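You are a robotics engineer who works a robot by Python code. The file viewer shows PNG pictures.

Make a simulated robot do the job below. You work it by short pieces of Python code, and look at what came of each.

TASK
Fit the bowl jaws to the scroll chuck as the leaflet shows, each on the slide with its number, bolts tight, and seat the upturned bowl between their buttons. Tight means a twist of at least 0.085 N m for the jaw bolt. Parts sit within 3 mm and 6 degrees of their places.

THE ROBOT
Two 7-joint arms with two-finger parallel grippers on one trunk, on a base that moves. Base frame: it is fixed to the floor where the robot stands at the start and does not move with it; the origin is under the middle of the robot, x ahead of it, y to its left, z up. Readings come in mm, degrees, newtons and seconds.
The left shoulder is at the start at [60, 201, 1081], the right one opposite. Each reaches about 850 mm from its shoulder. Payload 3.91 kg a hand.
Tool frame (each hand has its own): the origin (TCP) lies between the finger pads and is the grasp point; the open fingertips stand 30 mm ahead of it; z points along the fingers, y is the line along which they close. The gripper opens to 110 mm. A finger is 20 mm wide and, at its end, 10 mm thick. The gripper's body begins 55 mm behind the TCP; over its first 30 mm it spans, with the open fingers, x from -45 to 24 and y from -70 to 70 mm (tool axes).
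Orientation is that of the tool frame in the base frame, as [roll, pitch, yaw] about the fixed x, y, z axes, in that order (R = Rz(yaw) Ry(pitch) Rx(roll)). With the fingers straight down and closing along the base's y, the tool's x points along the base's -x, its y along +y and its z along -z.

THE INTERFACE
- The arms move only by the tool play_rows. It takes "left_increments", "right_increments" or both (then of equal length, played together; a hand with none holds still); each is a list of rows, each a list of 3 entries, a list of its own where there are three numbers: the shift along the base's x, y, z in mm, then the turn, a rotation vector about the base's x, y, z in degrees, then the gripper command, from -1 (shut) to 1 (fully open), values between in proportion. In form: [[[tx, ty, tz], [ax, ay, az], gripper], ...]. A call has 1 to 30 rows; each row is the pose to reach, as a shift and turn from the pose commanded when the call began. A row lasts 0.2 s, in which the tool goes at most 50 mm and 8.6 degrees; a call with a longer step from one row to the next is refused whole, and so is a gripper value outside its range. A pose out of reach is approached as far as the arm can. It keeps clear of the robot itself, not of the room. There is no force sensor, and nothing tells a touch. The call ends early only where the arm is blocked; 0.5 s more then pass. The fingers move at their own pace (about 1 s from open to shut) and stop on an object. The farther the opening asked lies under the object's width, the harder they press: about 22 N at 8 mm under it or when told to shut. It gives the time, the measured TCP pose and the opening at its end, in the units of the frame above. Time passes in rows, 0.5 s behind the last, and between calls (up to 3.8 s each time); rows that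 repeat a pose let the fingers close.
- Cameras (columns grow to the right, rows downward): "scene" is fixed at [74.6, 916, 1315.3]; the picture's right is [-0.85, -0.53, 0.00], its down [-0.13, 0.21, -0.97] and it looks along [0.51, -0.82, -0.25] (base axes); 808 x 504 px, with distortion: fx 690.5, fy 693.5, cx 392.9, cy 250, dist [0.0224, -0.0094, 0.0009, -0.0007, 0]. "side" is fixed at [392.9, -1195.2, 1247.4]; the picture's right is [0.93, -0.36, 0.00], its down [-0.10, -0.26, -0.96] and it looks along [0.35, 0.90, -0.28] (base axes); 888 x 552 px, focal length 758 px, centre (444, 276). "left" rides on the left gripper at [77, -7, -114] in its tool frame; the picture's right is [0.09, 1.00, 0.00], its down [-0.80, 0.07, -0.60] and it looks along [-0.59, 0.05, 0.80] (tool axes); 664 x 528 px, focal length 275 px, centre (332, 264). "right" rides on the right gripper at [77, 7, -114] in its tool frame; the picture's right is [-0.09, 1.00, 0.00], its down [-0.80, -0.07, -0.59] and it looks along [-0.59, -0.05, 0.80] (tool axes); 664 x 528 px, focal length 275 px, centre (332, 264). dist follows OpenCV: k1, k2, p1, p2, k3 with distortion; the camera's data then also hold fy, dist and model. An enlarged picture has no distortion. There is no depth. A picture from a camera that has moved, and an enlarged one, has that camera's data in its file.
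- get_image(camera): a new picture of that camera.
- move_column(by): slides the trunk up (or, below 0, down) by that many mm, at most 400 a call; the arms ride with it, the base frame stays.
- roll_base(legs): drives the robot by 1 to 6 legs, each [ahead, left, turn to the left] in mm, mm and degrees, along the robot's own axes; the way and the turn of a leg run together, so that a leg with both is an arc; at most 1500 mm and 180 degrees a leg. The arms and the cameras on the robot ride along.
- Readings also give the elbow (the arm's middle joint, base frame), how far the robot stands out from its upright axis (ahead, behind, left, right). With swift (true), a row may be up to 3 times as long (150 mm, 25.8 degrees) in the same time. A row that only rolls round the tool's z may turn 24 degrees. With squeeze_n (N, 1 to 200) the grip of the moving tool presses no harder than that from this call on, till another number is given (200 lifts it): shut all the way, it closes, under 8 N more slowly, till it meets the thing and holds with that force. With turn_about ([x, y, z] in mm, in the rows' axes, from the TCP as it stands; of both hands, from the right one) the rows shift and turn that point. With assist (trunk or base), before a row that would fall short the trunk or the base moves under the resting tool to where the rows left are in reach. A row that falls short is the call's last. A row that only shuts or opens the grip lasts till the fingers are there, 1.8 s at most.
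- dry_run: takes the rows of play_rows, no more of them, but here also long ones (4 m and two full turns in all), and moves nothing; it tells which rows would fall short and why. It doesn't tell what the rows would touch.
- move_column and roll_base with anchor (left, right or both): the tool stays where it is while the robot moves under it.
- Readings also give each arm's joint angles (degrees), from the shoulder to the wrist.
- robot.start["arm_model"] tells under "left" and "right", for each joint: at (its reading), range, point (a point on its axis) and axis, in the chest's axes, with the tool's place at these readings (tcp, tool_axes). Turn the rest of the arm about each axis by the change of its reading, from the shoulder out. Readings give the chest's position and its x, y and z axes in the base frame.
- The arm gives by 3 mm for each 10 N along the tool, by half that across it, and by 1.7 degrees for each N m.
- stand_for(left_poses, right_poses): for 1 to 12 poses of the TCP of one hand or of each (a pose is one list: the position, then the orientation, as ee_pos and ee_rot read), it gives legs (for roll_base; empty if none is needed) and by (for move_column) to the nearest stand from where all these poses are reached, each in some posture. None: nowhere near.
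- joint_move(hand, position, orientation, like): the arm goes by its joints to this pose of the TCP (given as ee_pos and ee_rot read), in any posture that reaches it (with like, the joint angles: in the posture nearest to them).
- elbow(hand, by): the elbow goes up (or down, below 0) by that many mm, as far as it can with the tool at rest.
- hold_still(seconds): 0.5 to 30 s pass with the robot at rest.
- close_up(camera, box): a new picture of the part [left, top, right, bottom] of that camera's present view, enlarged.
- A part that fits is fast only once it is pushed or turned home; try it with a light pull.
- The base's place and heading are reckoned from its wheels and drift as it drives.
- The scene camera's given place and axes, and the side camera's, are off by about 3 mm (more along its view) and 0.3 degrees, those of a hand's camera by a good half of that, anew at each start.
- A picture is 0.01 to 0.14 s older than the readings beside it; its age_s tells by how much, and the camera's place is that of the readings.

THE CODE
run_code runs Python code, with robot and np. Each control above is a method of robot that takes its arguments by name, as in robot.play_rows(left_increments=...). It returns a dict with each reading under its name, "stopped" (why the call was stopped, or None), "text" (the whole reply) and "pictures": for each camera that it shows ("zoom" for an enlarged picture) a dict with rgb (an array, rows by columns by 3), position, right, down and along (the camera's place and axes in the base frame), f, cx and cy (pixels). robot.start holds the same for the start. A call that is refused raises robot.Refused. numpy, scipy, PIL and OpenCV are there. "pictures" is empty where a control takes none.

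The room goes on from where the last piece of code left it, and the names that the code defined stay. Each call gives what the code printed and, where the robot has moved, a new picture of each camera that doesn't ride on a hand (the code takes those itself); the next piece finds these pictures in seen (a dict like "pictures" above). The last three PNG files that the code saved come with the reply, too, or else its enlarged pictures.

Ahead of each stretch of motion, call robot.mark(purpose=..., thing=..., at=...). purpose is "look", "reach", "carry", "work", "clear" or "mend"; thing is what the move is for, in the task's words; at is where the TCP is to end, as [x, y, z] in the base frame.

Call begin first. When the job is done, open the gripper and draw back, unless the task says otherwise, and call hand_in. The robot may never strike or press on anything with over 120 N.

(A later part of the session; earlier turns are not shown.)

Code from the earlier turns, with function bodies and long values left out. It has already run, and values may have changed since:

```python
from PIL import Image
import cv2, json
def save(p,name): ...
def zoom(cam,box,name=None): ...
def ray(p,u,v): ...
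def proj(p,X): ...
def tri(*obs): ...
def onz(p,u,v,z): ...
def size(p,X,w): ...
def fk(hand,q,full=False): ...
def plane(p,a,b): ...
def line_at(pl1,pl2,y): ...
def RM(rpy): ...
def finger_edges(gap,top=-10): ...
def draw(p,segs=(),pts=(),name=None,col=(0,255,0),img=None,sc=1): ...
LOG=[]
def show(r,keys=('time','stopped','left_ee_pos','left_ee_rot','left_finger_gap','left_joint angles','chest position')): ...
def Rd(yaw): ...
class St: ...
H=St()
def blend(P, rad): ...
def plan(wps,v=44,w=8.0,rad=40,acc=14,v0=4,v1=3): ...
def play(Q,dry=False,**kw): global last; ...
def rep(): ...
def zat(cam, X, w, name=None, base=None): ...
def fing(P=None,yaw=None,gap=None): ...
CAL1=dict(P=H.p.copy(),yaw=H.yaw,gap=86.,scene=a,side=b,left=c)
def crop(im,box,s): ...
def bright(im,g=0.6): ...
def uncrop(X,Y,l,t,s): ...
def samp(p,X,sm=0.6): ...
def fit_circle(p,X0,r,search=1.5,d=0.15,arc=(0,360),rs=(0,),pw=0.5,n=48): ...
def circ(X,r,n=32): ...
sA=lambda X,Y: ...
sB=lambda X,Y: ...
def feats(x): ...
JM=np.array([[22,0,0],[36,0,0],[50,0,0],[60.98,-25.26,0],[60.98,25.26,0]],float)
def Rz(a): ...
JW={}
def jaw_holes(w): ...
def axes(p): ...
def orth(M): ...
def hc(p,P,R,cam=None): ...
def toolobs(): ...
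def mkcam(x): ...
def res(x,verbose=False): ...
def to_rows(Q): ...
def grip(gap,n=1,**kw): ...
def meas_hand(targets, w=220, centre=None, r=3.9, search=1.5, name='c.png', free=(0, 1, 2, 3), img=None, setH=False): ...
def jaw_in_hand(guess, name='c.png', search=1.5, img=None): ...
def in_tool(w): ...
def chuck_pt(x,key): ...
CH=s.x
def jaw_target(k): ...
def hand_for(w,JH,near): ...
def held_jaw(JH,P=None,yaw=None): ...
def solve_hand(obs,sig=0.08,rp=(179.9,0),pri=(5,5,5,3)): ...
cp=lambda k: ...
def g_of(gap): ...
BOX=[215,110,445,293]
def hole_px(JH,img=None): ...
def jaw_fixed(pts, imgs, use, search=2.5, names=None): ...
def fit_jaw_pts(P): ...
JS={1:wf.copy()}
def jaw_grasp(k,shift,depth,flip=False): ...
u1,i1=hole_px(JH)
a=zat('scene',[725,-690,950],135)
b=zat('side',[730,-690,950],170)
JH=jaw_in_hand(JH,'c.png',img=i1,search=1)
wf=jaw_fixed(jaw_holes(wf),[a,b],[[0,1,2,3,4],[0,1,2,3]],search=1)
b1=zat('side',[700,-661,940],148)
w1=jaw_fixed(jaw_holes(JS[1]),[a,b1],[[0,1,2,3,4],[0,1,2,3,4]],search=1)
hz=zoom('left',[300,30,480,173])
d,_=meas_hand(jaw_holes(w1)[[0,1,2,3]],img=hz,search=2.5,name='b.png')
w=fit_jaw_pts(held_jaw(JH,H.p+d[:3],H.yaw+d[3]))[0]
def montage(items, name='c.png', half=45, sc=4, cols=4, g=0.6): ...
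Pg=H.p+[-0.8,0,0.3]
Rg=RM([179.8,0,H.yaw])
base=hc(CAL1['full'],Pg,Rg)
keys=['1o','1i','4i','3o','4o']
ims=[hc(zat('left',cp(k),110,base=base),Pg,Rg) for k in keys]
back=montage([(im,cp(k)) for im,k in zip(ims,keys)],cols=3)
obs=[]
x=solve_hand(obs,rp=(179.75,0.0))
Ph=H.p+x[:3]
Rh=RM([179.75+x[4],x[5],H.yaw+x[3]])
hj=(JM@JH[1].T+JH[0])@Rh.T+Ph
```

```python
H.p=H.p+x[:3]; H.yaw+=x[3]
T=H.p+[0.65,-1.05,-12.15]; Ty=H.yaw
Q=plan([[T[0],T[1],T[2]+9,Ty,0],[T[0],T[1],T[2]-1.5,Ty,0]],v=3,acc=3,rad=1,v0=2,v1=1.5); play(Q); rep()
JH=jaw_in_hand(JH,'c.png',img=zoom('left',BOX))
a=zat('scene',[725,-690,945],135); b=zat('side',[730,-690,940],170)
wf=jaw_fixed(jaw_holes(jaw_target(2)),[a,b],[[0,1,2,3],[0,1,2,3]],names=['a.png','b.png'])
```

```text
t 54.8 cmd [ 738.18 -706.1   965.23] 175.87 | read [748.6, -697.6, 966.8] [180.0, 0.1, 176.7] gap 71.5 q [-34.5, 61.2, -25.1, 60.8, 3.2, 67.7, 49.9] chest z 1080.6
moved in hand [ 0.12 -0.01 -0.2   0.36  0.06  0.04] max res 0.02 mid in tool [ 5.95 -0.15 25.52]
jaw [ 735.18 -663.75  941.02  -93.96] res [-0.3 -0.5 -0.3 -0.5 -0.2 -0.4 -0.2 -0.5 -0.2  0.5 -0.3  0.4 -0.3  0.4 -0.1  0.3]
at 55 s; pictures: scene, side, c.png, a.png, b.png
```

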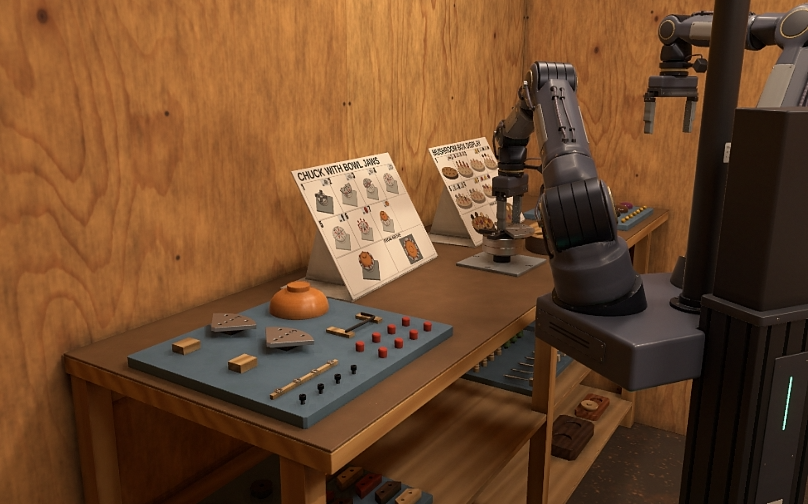

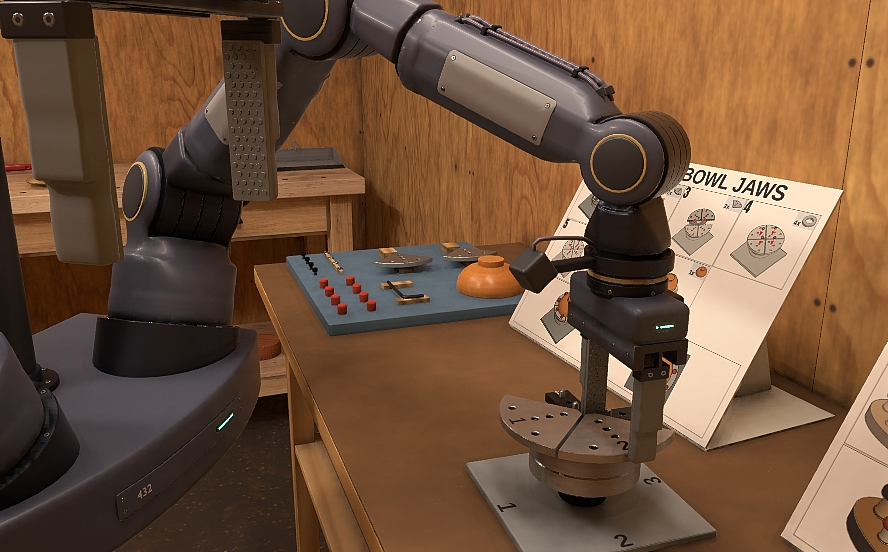

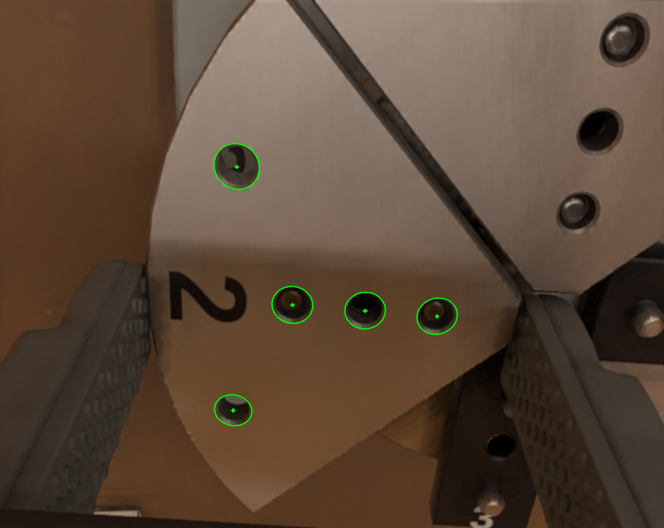

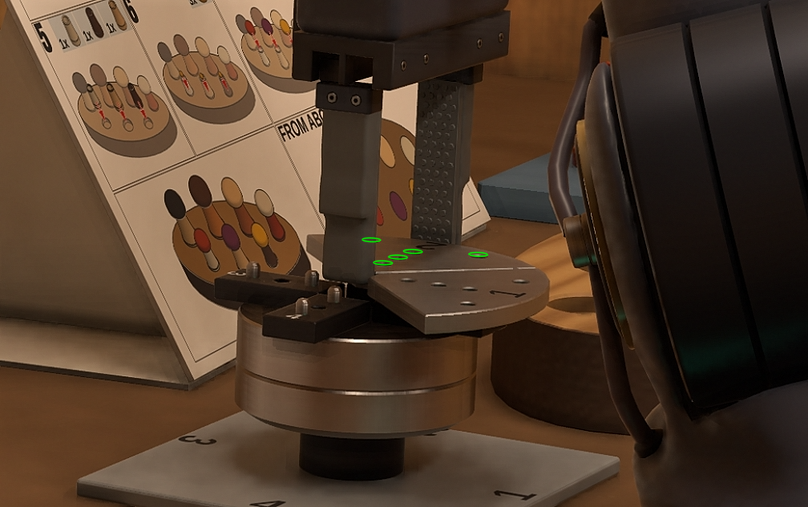

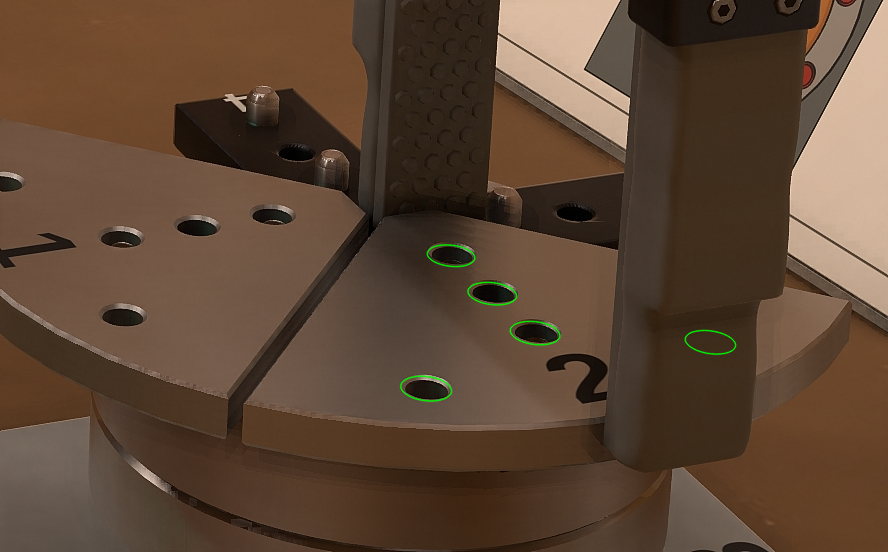

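```python
JS[2]=wf.copy()
robot.mark(purpose='clear',thing='bowl jaw 2',at=[float(T[0]),float(T[1]),990])
play([[T[0],T[1],T[2],Ty,0],[T[0],T[1],T[2],Ty,78]]); rep()
G,yw=jaw_grasp(3,5.3,11.5); print(G,yw)
robot.mark(purpose='reach',thing='bowl jaw 3',at=[float(t) for t in G])
Q=plan([[H.p[0],H.p[1],1000,H.yaw,78],[G[0]-6,G[1]-70,972,yw,84],[G[0],G[1],950,yw,84],[G[0],G[1],929,yw,84]],rad=[18,40,12]); print(len(Q)); r=play(Q,dry=True)
assert 'every row' in r['text']
play(Q); rep()
d,img=meas_hand(jaw_holes(JW[3]),w=240,search=3.5)
```

```text
t 55.7 cmd [ 738.18 -706.1   966.73] 175.87 | read [748.2, -697.4, 964.7] [179.8, 0.1, 176.9] gap 78.1 q [-34.4, 61.4, -25.0, 60.7, 3.2, 67.8, 49.9] chest z 1080.4
[812.03  89.13 908.36] 178.65
23
every row is in reach
t 61.4 cmd [812.03  89.13 929.  ] 178.65 | read [811.3, 97.6, 929.0] [179.7, -0.2, 179.8] gap 83.6 q [49.9, 33.4, -39.7, 75.2, 20.2, 58.6, -54.7] chest z 1081.0
hand is off by [ 0.61 -0.88  0.38  0.21] max res mm 0.05
at 61 s; pictures: scene, side, c.png
```

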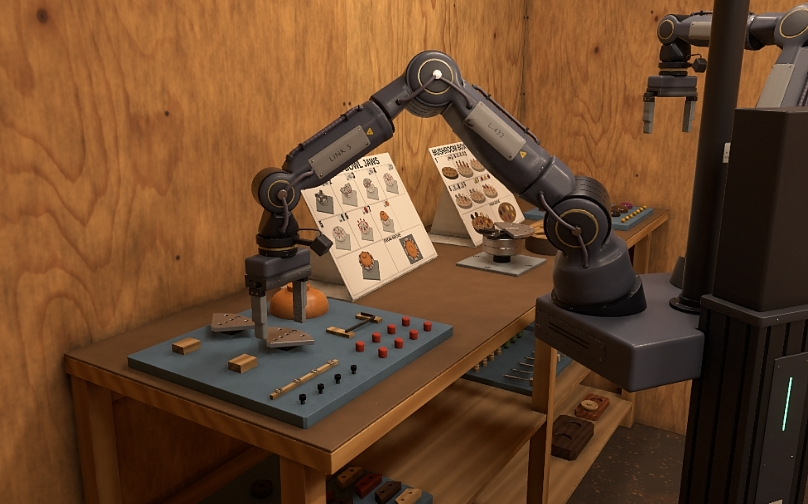

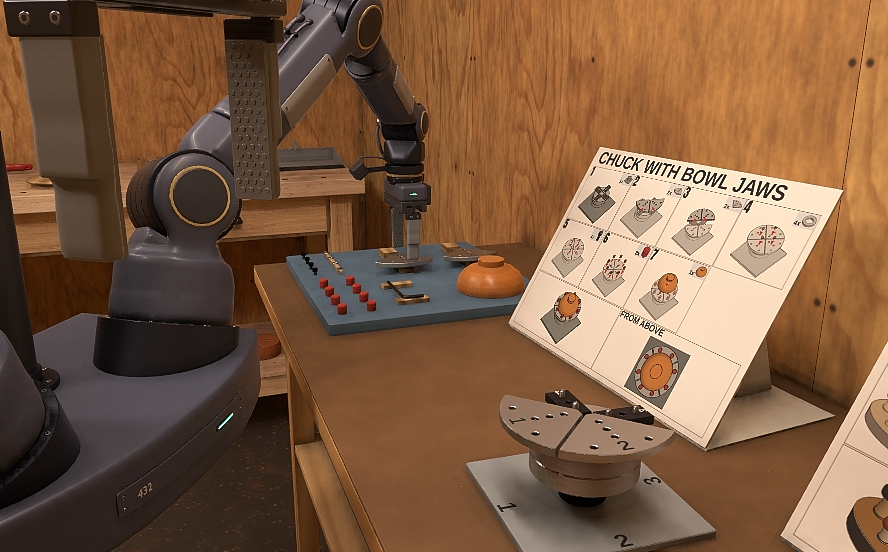

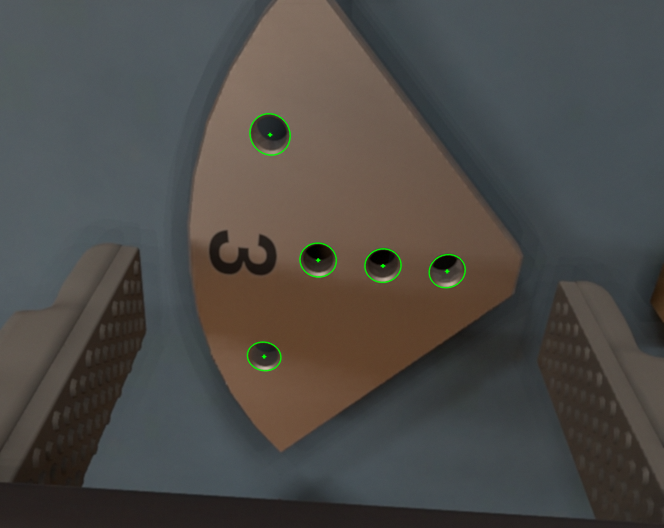

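```python
H.p=H.p+d[:3]; H.yaw+=d[3]
Q=plan([[G[0],G[1]+.3,920,yw,84],[G[0],G[1]+.3,G[2]-0.3,yw,84]],v=10,rad=4,acc=5,v1=2); play(np.vstack([Q,[*Q[-1,:4],0]])); rep()
JH=jaw_in_hand(in_tool(JW[3]),None); u0,i0=hole_px(JH)
T,Ty=hand_for(jaw_target(3),JH,266); print(T,Ty)
robot.mark(purpose='carry',thing='bowl jaw 3',at=[float(t) for t in T])
Q=plan([[H.p[0],H.p[1],935,H.yaw,0],[775,-290,940,220,0]],v=26,acc=5,rad=[16],v0=3,v1=2); print(len(Q))
play(Q); rep()
u1,i1=hole_px(JH); print((u1-u0).T)
JH=jaw_in_hand(JH,'c.png',img=i1,search=2.5)
```

```text
t 63.8 cmd [812.03  89.43 908.06] 178.65 | read [809.6, 99.7, 907.8] [179.5, -0.1, 179.4] gap 71.4 q [51.2, 35.3, -38.5, 75.9, 21.2, 55.6, -55.9] chest z 1081.0
moved in hand [-0.26  0.17  0.05  0.36 -0.45 -0.07] max res 0.07 mid in tool [ 5.03 -0.13 18.25]
[ 777.41 -661.72  959.34] 265.9396659506391
22
t 68.6 cmd [ 775. -290.  940.] 220.0 | read [776.9, -280.4, 940.2] [-180.0, -0.2, -139.1] gap 71.4 q [-24.1, 29.2, -60.4, 113.6, 12.3, 40.9, 36.0] chest z 1081.6
[[ 0.5  -0.27  0.21  0.    0.01]
 [-0.96 -0.45 -0.85 -0.18 -0.48]]
moved in hand [0.11 0.02 0.01 0.4  0.35 0.04] max res 0.02 mid in tool [ 5.14 -0.11 18.26]
at 69 s; pictures: scene, side, c.png
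```

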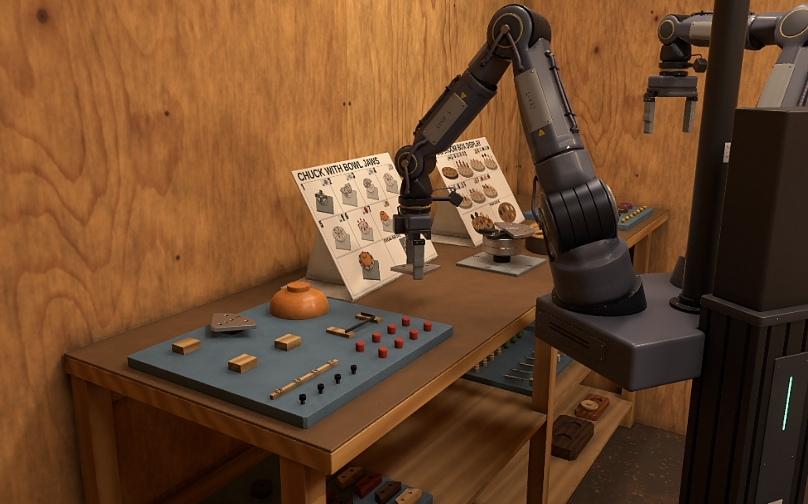

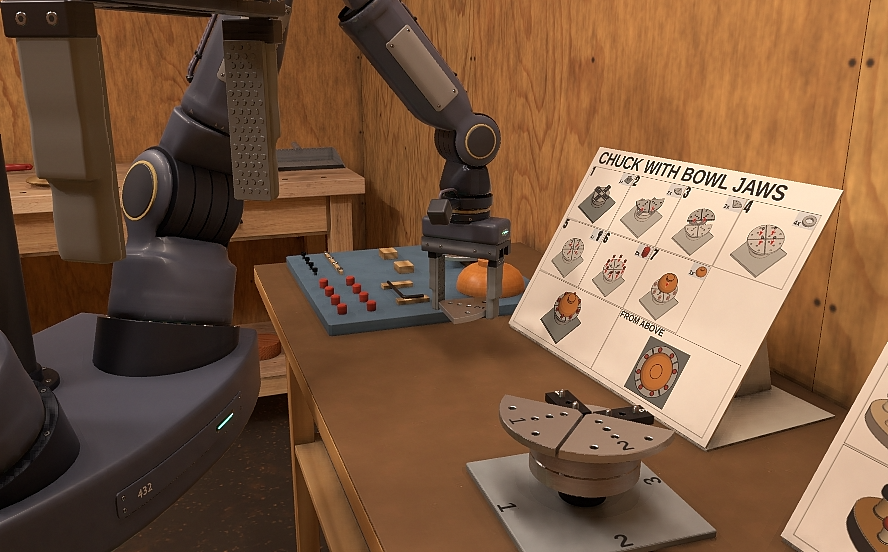

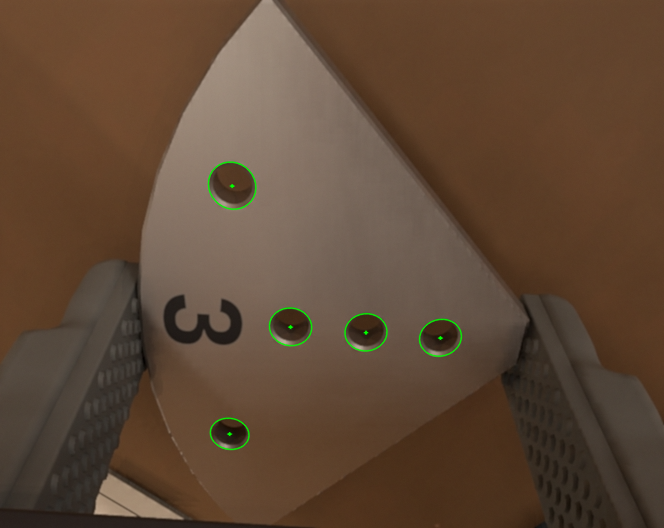

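```python
T,Ty=hand_for(jaw_target(3),JH,266); print(T,Ty)
Q=plan([[780,-530,988,252,0],[T[0],T[1],986,Ty,0],[T[0],T[1],976,Ty,0]],v=26,acc=5,rad=[50,8],v0=3,v1=2); print(len(Q))
r=play(Q,dry=True); assert 'every row' in r['text']
play(Q); rep()
u2,i2=hole_px(JH); print((u2-u1).T)
JH=jaw_in_hand(JH,'b.png',img=i2,search=2.5)
def pin_shots(keys,Pg=None):
    Pg=H.p if Pg is None else Pg; Rg=RM([179.8,0,H.yaw]); base=hc(CAL1['full'],Pg,Rg)
    ims=[hc(zat('left',cp(k),110,base=base),Pg,Rg) for k in keys]
    return ims,montage([(im,cp(k)) for im,k in zip(ims,keys)],cols=3)
keys=['2o','2i','1i','1o','4o','4i']; ims,back=pin_shots(keys)
a=zat('scene',[745,-665,950],135); b=zat('side',[765,-665,950],170)
wf=jaw_fixed(held_jaw(JH),[a,b],[[0,1,2,3,4],[0,1,2,3,4]],search=2.5,names=['a.png','a.png']); print(jaw_holes(wf)[1]-jaw_holes(jaw_target(3))[1])
```

```text
[ 777.43 -661.61  959.39] 265.9777369978004
21
every row is in reach
t 74.0 cmd [ 777.43 -661.61  976.  ] 265.98 | read [785.1, -650.9, 976.4] [179.7, 0.0, -93.1] gap 71.4 q [-43.4, 67.4, -59.2, 64.5, 34.6, 72.5, 116.6] chest z 1080.9
[[ 0.99 -1.78 -2.02  0.05  0.17]
 [ 0.39  0.52  2.59 -0.34 -0.21]]
moved in hand [ 0.08 -0.09 -0.46 -0.33  0.24 -0.01] max res 0.41 mid in tool [ 5.21 -0.21 17.8 ]
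jaw [ 734.39 -662.78  957.83   -3.33] res [-0.2 -0.1  0.1 -0.1  0.2 -0.   0.3  0.5 -0.5 -0.1  0.1  0.1  0.   0.  -0.  -0.   0.1 -0.3 -0.3  0.1]
[-0.87  1.46 16.79]
at 74 s; pictures: scene, side, b.png, c.png, a.png
```

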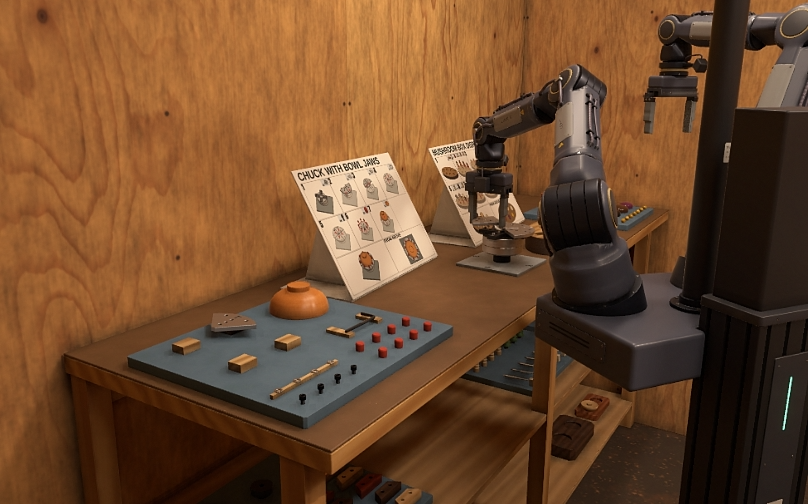

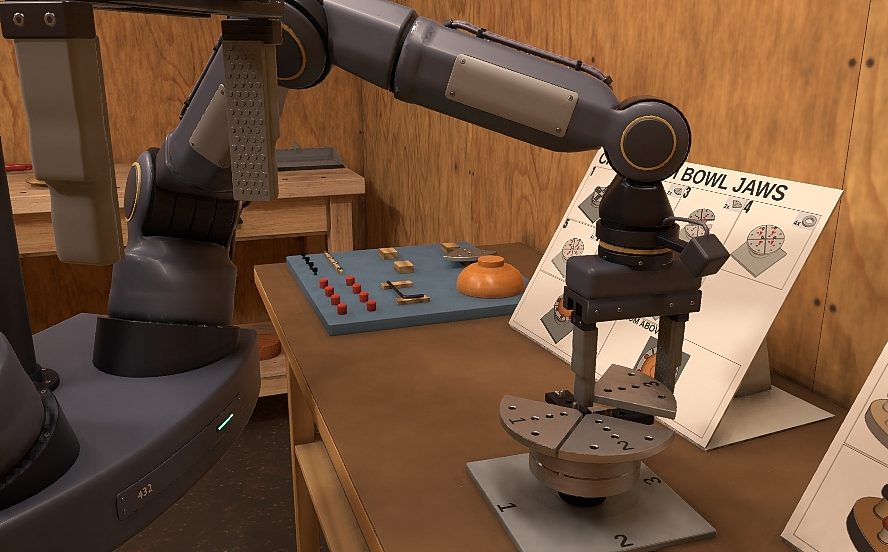

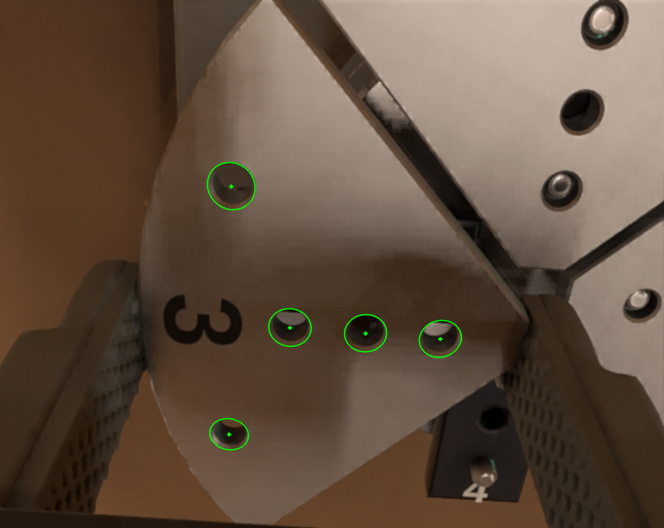

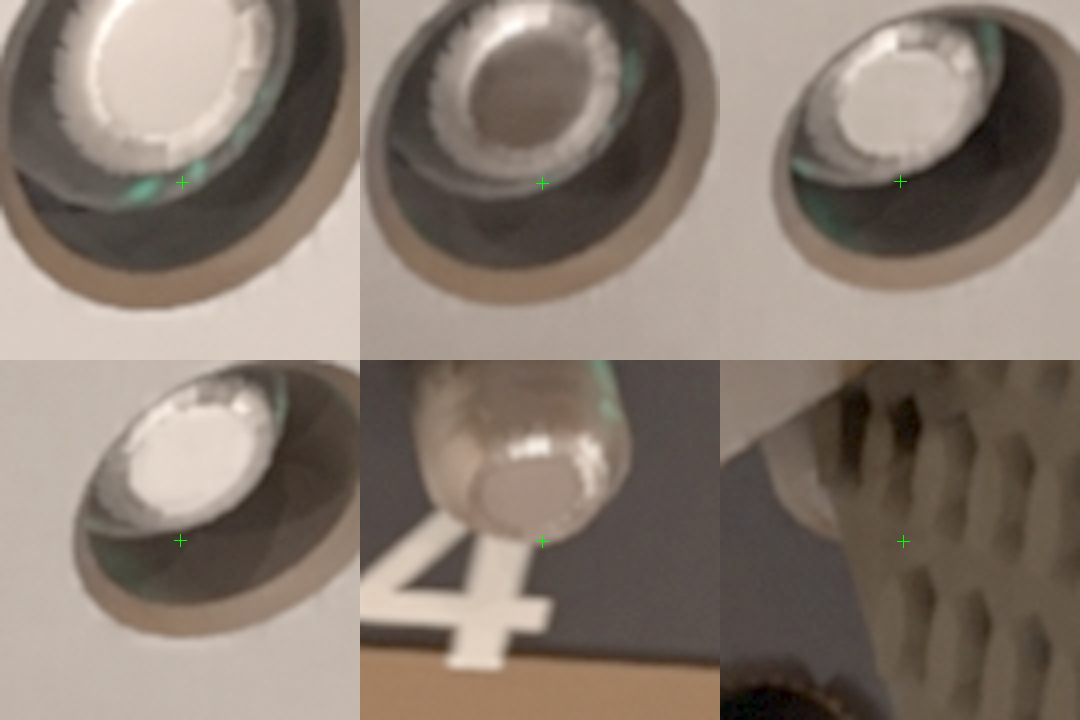

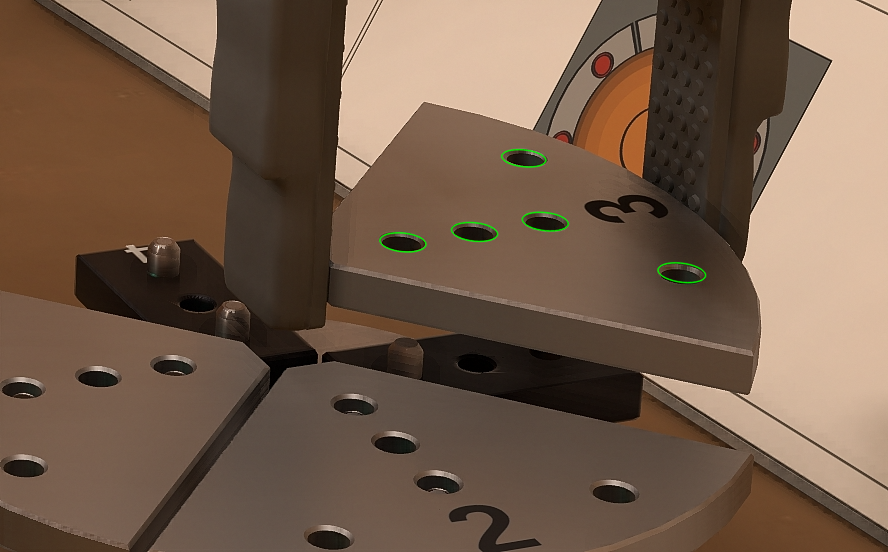

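```python
JH=jaw_in_hand(JH,None,img=i1)
def solve_pins(XYs):
    obs=[]
    for XY in XYs:
        i,uv=back(*XY); obs.append((ims[i],uv,cp(keys[i])))
    return solve_hand(obs,rp=(179.8,0.0))
x=solve_pins([(168,61),(529,94),(898,103),(193,459),(527,494)])
Ph=H.p+x[:3]; Rh=RM([179.8+x[4],x[5],H.yaw+x[3]])
hj=(JM@JH[1].T+JH[0])@Rh.T+Ph; dj=hj-jaw_holes(jaw_target(3)); print(dj)
print('finger corners rel. chuck',(Rz(-(CH[3]+180))@((np.array([[10,35.7,30],[10,45.7,30],[-10,45.7,30]])@Rh.T+Ph-dj[1]*[1,1,0])-CH[:3]).T).T)
```

```text
moved in hand [-0.08  0.1   0.47  0.26 -0.31  0.01] max res 0.02 mid in tool [ 5.13 -0.11 18.27]
off [-0.79  2.13 -0.75 -0.18 -0.1   0.09] res mm [-0.01 -0.04 -0.02 -0.07 -0.02  0.07 -0.05  0.09  0.12 -0.03]
[[-0.9   2.23 15.79]
 [-0.9   2.19 15.89]
 [-0.91  2.15 15.98]
 [-0.98  2.12 15.95]
 [-0.83  2.11 16.17]]
finger corners rel. chuck [[ 6.12 -4.74 12.38]
 [-3.88 -4.7  12.43]
 [-3.81 15.3  12.46]]
at 74 s; pictures: none, as the robot has not moved
```

```python
H.p=H.p+[-0.8,1.75,-0.2]; H.yaw+=x[3]
T=H.p+[0.9,-1.8,-12.5]; Ty=H.yaw+0.15
Q=plan([[T[0],T[1],T[2]+9,Ty,0],[T[0],T[1],T[2],Ty,0]],v=3,acc=3,rad=1,v0=2,v1=1.5); play(Q); rep()
u3,i3=hole_px(JH); print((u3-u1).T)
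a=zat('scene',[745,-665,945],135); b=zat('side',[765,-665,945],170)
wf=jaw_fixed(jaw_holes(jaw_target(3))+[0,0,3.9],[a,b],[[0,1,2,3,4],[0,1,2,3,4]],search=1.5,names=['a.png','b.png']); print(jaw_holes(wf)[1]-jaw_holes(jaw_target(3))[1])
```

```text
t 75.2 cmd [ 777.53 -661.66  963.3 ] 265.95 | read [786.1, -651.8, 963.8] [179.7, 0.0, -93.1] gap 71.4 q [-42.7, 68.4, -58.6, 64.5, 35.1, 71.3, 116.5] chest z 1081.0
[[-0.51 -1.41 -1.21 -0.08 -0.83]
 [ 0.89  0.42  0.47 -0.25 -0.01]]
jaw [ 735.15 -663.76  945.03   -3.99] res [-0.1 -0.4 -0.3 -0.4 -0.1 -0.3 -0.1 -0.3 -0.2 -0.4 -0.1  0.4 -0.1  0.4 -0.2  0.3 -0.2  0.2 -0.2  0.5]
[-0.13  0.06  3.98]
at 75 s; pictures: scene, side, a.png, b.png
```

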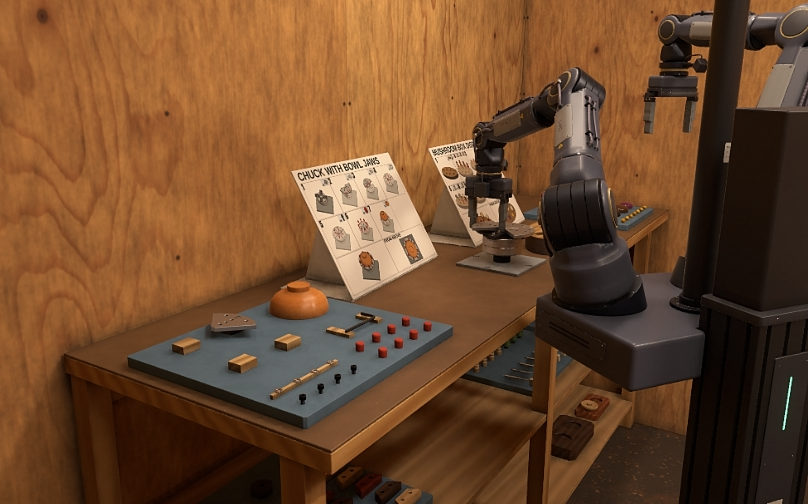

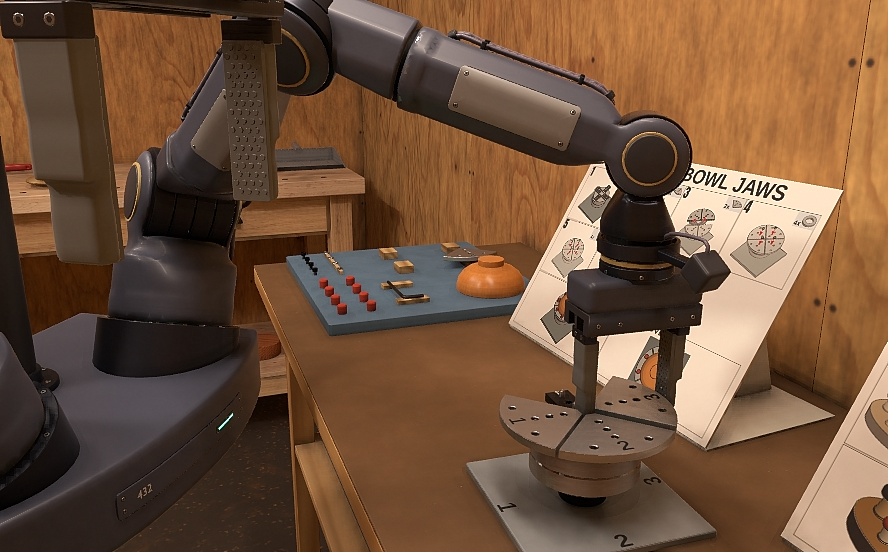

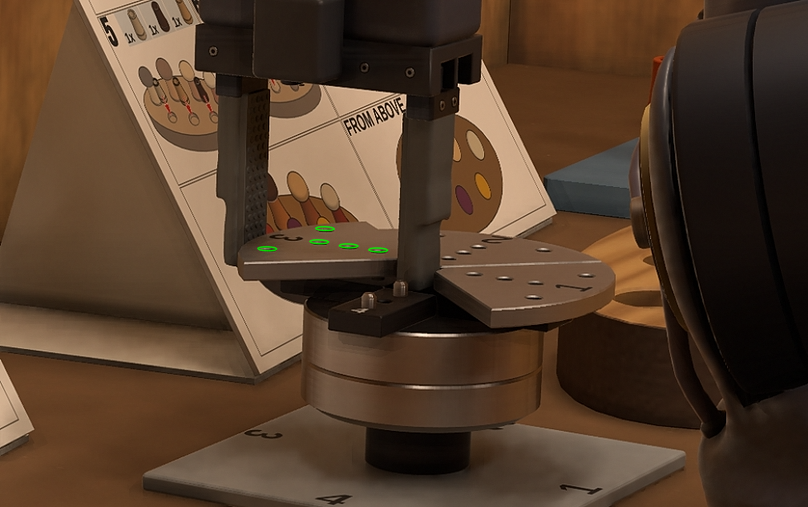

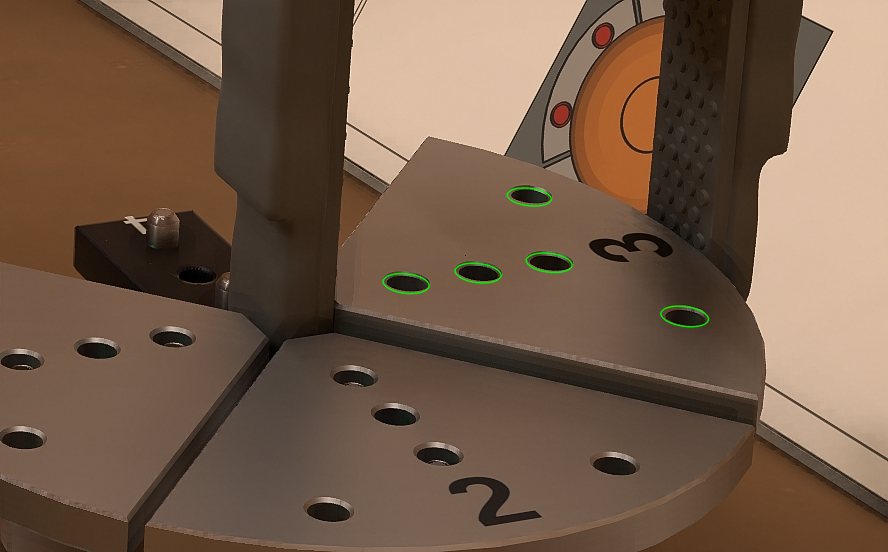

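```python
robot.mark(purpose='clear',thing='bowl jaw 3',at=[float(T[0]),float(T[1]),990])
grip(75.2); rep()
a=zat('scene',[745,-665,945],135); b=zat('side',[765,-665,945],170)
wf=jaw_fixed(jaw_holes(jaw_target(3)),[a,b],[[0,1,2,3,4],[0,1,2,3,4]],search=1.5,names=['a.png','b.png']); print(jaw_holes(wf)[1]-jaw_holes(jaw_target(3))[1])
```

```text
t 76.1 cmd [ 777.53 -661.66  963.3 ] 265.95 | read [786.6, -651.8, 963.7] [179.6, 0.1, -93.1] gap 75.0 q [-42.5, 68.5, -58.5, 64.2, 35.0, 71.5, 116.6] chest z 1081.0
jaw [ 735.5  -664.25  941.04   -4.03] res [-0.2 -0.4 -0.2 -0.4 -0.2 -0.4 -0.1 -0.4 -0.3 -0.4 -0.1  0.4 -0.1  0.4 -0.2  0.4 -0.2  0.3 -0.3  0.3]
[ 0.21 -0.45 -0.  ]
at 76 s; pictures: scene, side, a.png, b.png
```

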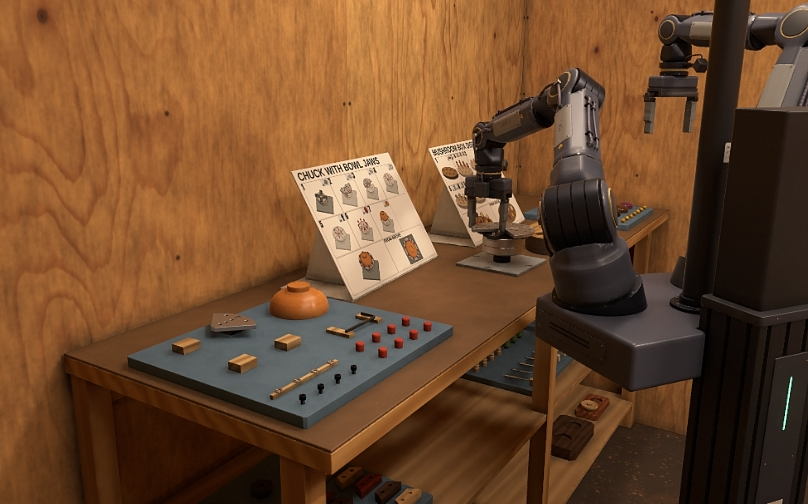

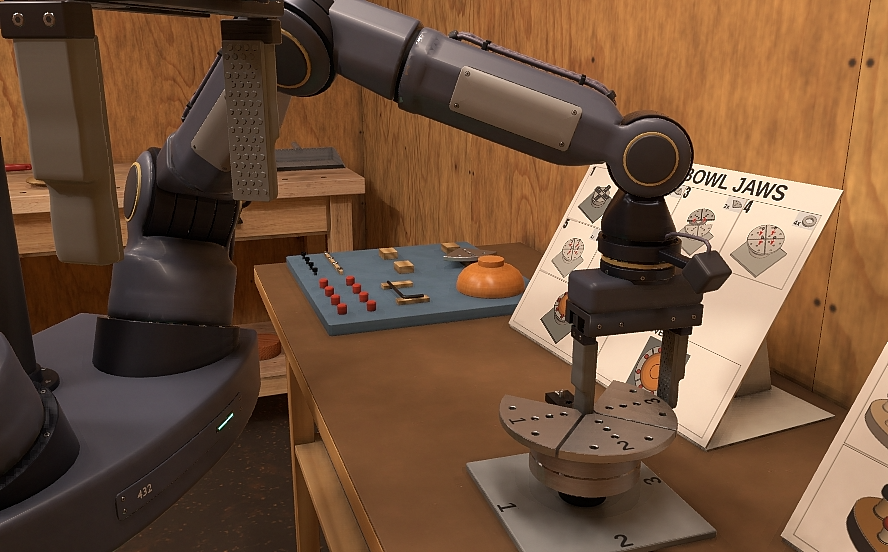

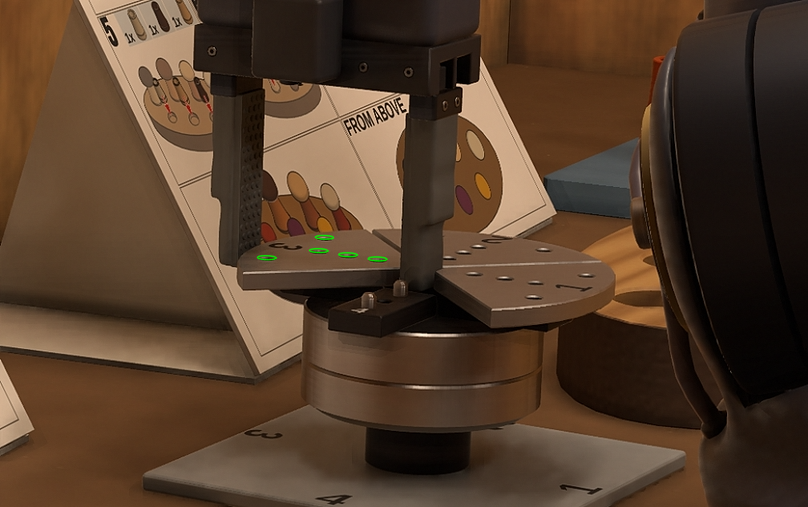

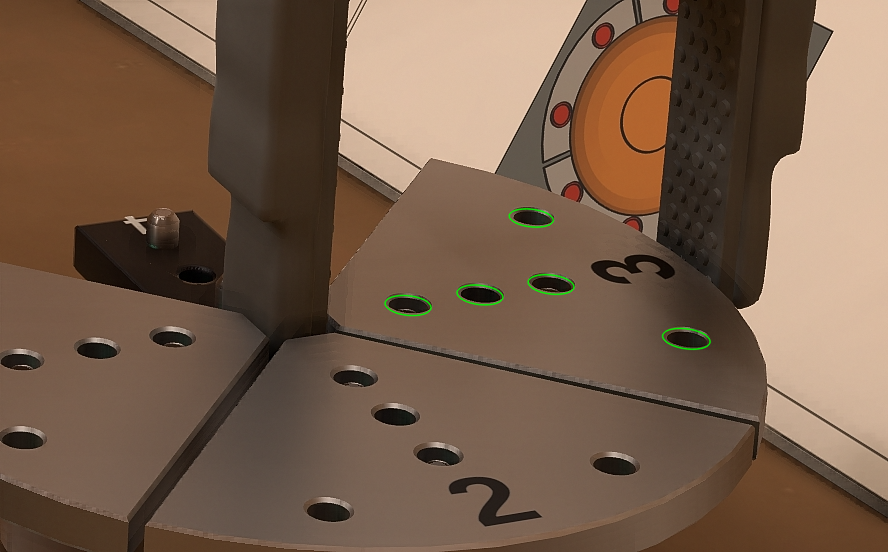

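```python
JS[3]=wf.copy()
G,yw=jaw_grasp(4,0,8); print(G,yw)
robot.mark(purpose='reach',thing='bowl jaw 4',at=[float(t) for t in G])
Q=plan([[H.p[0],H.p[1],1002,H.yaw,75.2],[800,-230,1000,215,84],[G[0]-20,G[1]-25,975,yw+2,84],[G[0],G[1],950,yw,84],[G[0],G[1],929,yw,84]],rad=[16,120,40,12],v0=3,acc=10); print(len(Q)); r=play(Q,dry=True)
assert 'every row' in r['text']
play(Q); rep()
d,img=meas_hand(jaw_holes(JW[4]),w=240,search=3.5)
```

```text
[936.77  86.35 911.9 ] 178.65
25
every row is in reach
t 82.1 cmd [936.77  86.35 929.  ] 178.65 | read [934.5, 95.7, 929.8] [179.8, -0.4, -180.0] gap 83.4 q [53.4, 51.0, -38.3, 39.1, 23.9, 76.5, -42.0] chest z 1080.1
hand is off by [ 0.07 -1.73 -0.06  0.42] max res mm 0.06
at 82 s; pictures: scene, side, c.png
```

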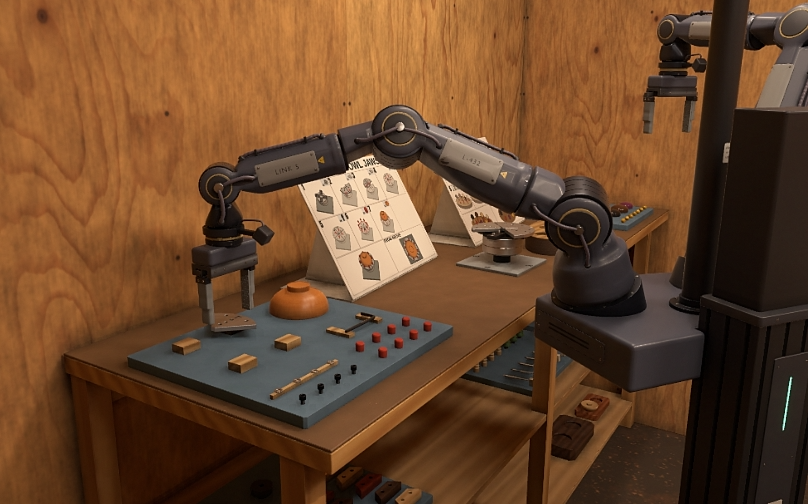

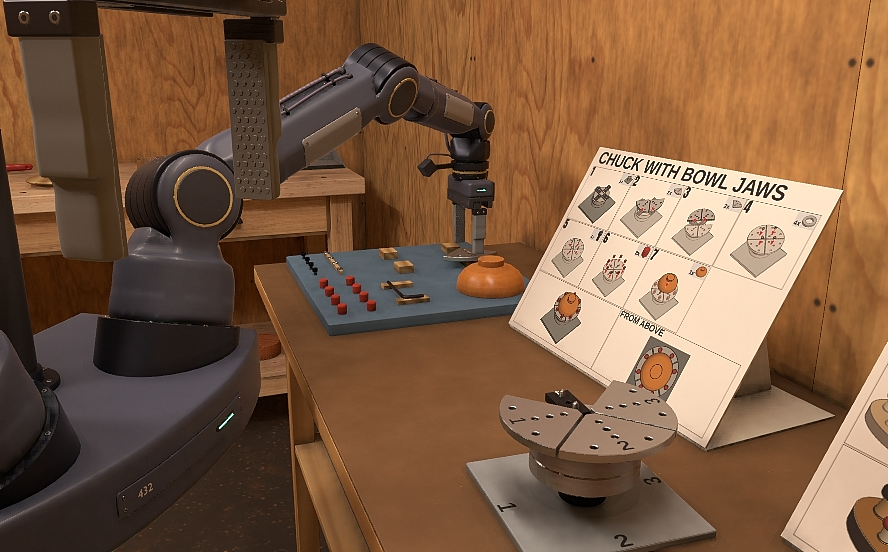

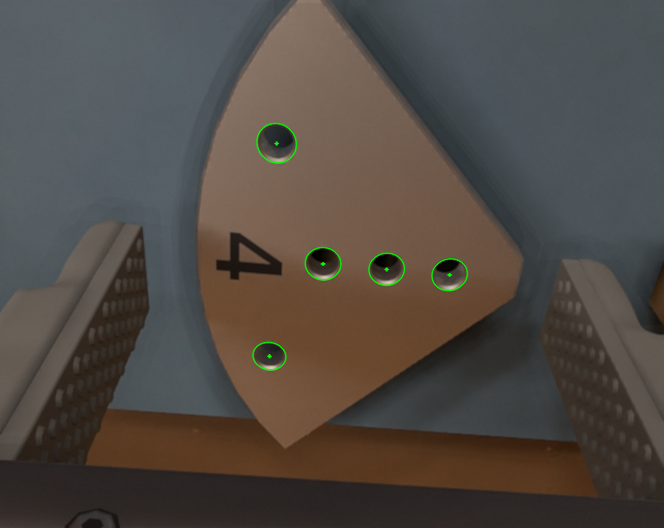

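```python
H.p=H.p+d[:3]; H.yaw+=d[3]
Q=plan([[G[0],G[1],921,yw,84],[G[0],G[1],G[2]-0.3,yw,84]],v=10,rad=4,acc=5,v1=2); play(np.vstack([Q,[*Q[-1,:4],0]])); rep()
JH=jaw_in_hand(in_tool(JW[4]),None); u0,i0=hole_px(JH)
T,Ty=hand_for(jaw_target(4),JH,-4); print(T,Ty)
assert JH[0][2]<23.3
robot.mark(purpose='carry',thing='bowl jaw 4',at=[float(t) for t in T])
Q=plan([[H.p[0],H.p[1],945,H.yaw,0],[800,-20,948,140,0],[760,-290,940,80,0]],v=24,w=6,acc=4,rad=[16,80],v0=3,v1=2); print(len(Q))
r=play(Q,dry=True); assert 'every row' in r['text']
play(Q); rep()
u1,i1=hole_px(JH); print((u1-u0).T)
JH=jaw_in_hand(JH,'c.png',img=i1,search=2.5)
```

```text
t 84.5 cmd [936.77  86.35 911.6 ] 178.65 | read [935.7, 99.5, 912.1] [179.7, -0.2, 179.4] gap 71.2 q [54.0, 52.4, -37.6, 39.3, 24.1, 74.6, -42.7] chest z 1080.1
moved in hand [ 0.46 -0.11  0.38  0.38 -0.14 -0.04] max res 0.07 mid in tool [ 0.46 -0.11 22.08]
[ 737.75 -622.    963.16] -4.040767216928941
26
every row is in reach
t 90.8 cmd [ 760. -290.  940.] 80.0 | read [763.3, -280.5, 941.1] [180.0, -0.2, 80.8] gap 71.2 q [0.6, 17.4, -26.0, 116.6, -16.8, 40.1, -77.9] chest z 1081.1
[[ 0.02  0.32  0.39 -0.17  0.15]
 [-0.96 -1.35 -1.21 -0.53 -0.45]]
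moved in hand [ 0.12  0.03  0.2   0.31  0.05 -0.07] max res 0.03 mid in tool [ 0.58 -0.08 22.28]
at 91 s; pictures: scene, side, c.png
```

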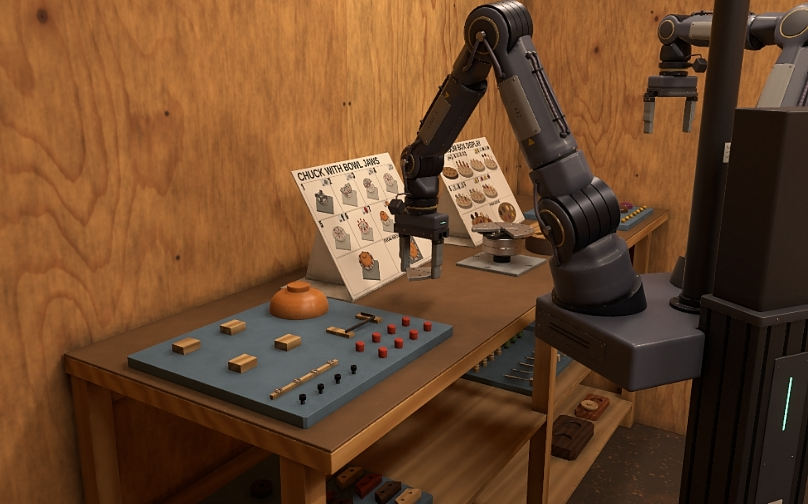

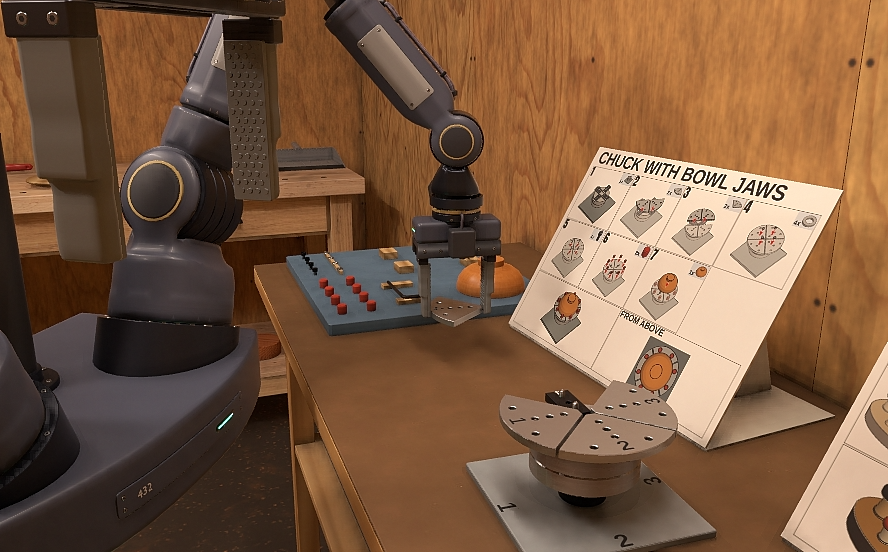

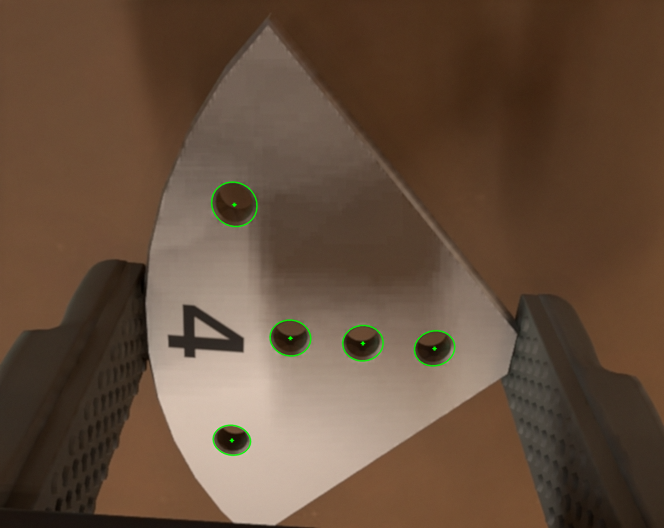

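```python
T,Ty=hand_for(jaw_target(4),JH,-4); print(T,Ty)
Q=plan([[745,-490,988,22,0],[T[0],T[1],986,Ty,0],[T[0],T[1],977,Ty,0]],v=24,w=6,acc=4,rad=[50,8],v0=3,v1=2); print(len(Q))
r=play(Q,dry=True); assert 'every row' in r['text']
play(Q); rep()
u2,i2=hole_px(JH); print((u2-u1).T)
JH_=jaw_in_hand(JH,'b.png',img=i2,search=1.5)
keys=['3o','3i','2i','2o','1o','1i']; ims,back=pin_shots(keys)
a=zat('scene',[738,-630,950],135); b=zat('side',[738,-630,950],170)
wf=jaw_fixed(held_jaw(JH),[a,b],[[0,1,2,3,4],[0,1,2,3,4]],search=2.5,names=['a.png','a.png']); print(jaw_holes(wf)[1]-jaw_holes(jaw_target(4))[1])
```

```text
[ 737.63 -621.96  963.4 ] -4.106379549980829
22
every row is in reach
t 95.5 cmd [ 737.63 -621.96  977.  ] -4.11 | read [746.4, -612.1, 979.5] [179.8, 0.0, -3.3] gap 71.2 q [-17.4, 45.3, 1.2, 80.9, -22.5, 62.0, -118.9] chest z 1082.1
[[-0.24 -0.18 -0.17  0.05 -0.09]
 [ 0.47  0.6   0.46 -0.03 -0.15]]
moved in hand [-0.07 -0.03 -0.02 -0.35 -0.01  0.01] max res 0.04 mid in tool [ 0.51 -0.11 22.26]
jaw [ 735.3  -662.93  955.55   86.8 ] res [-0.6 -0.2  0.1 -0.1 -0.2 -0.  -0.2  0.1  0.8 -0.2 -0.5  0.3 -0.3 -0.1 -0.   0.   1.2  0.1 -0.   0.2]
[-0.49  0.92 14.51]
at 96 s; pictures: scene, side, b.png, c.png, a.png
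```

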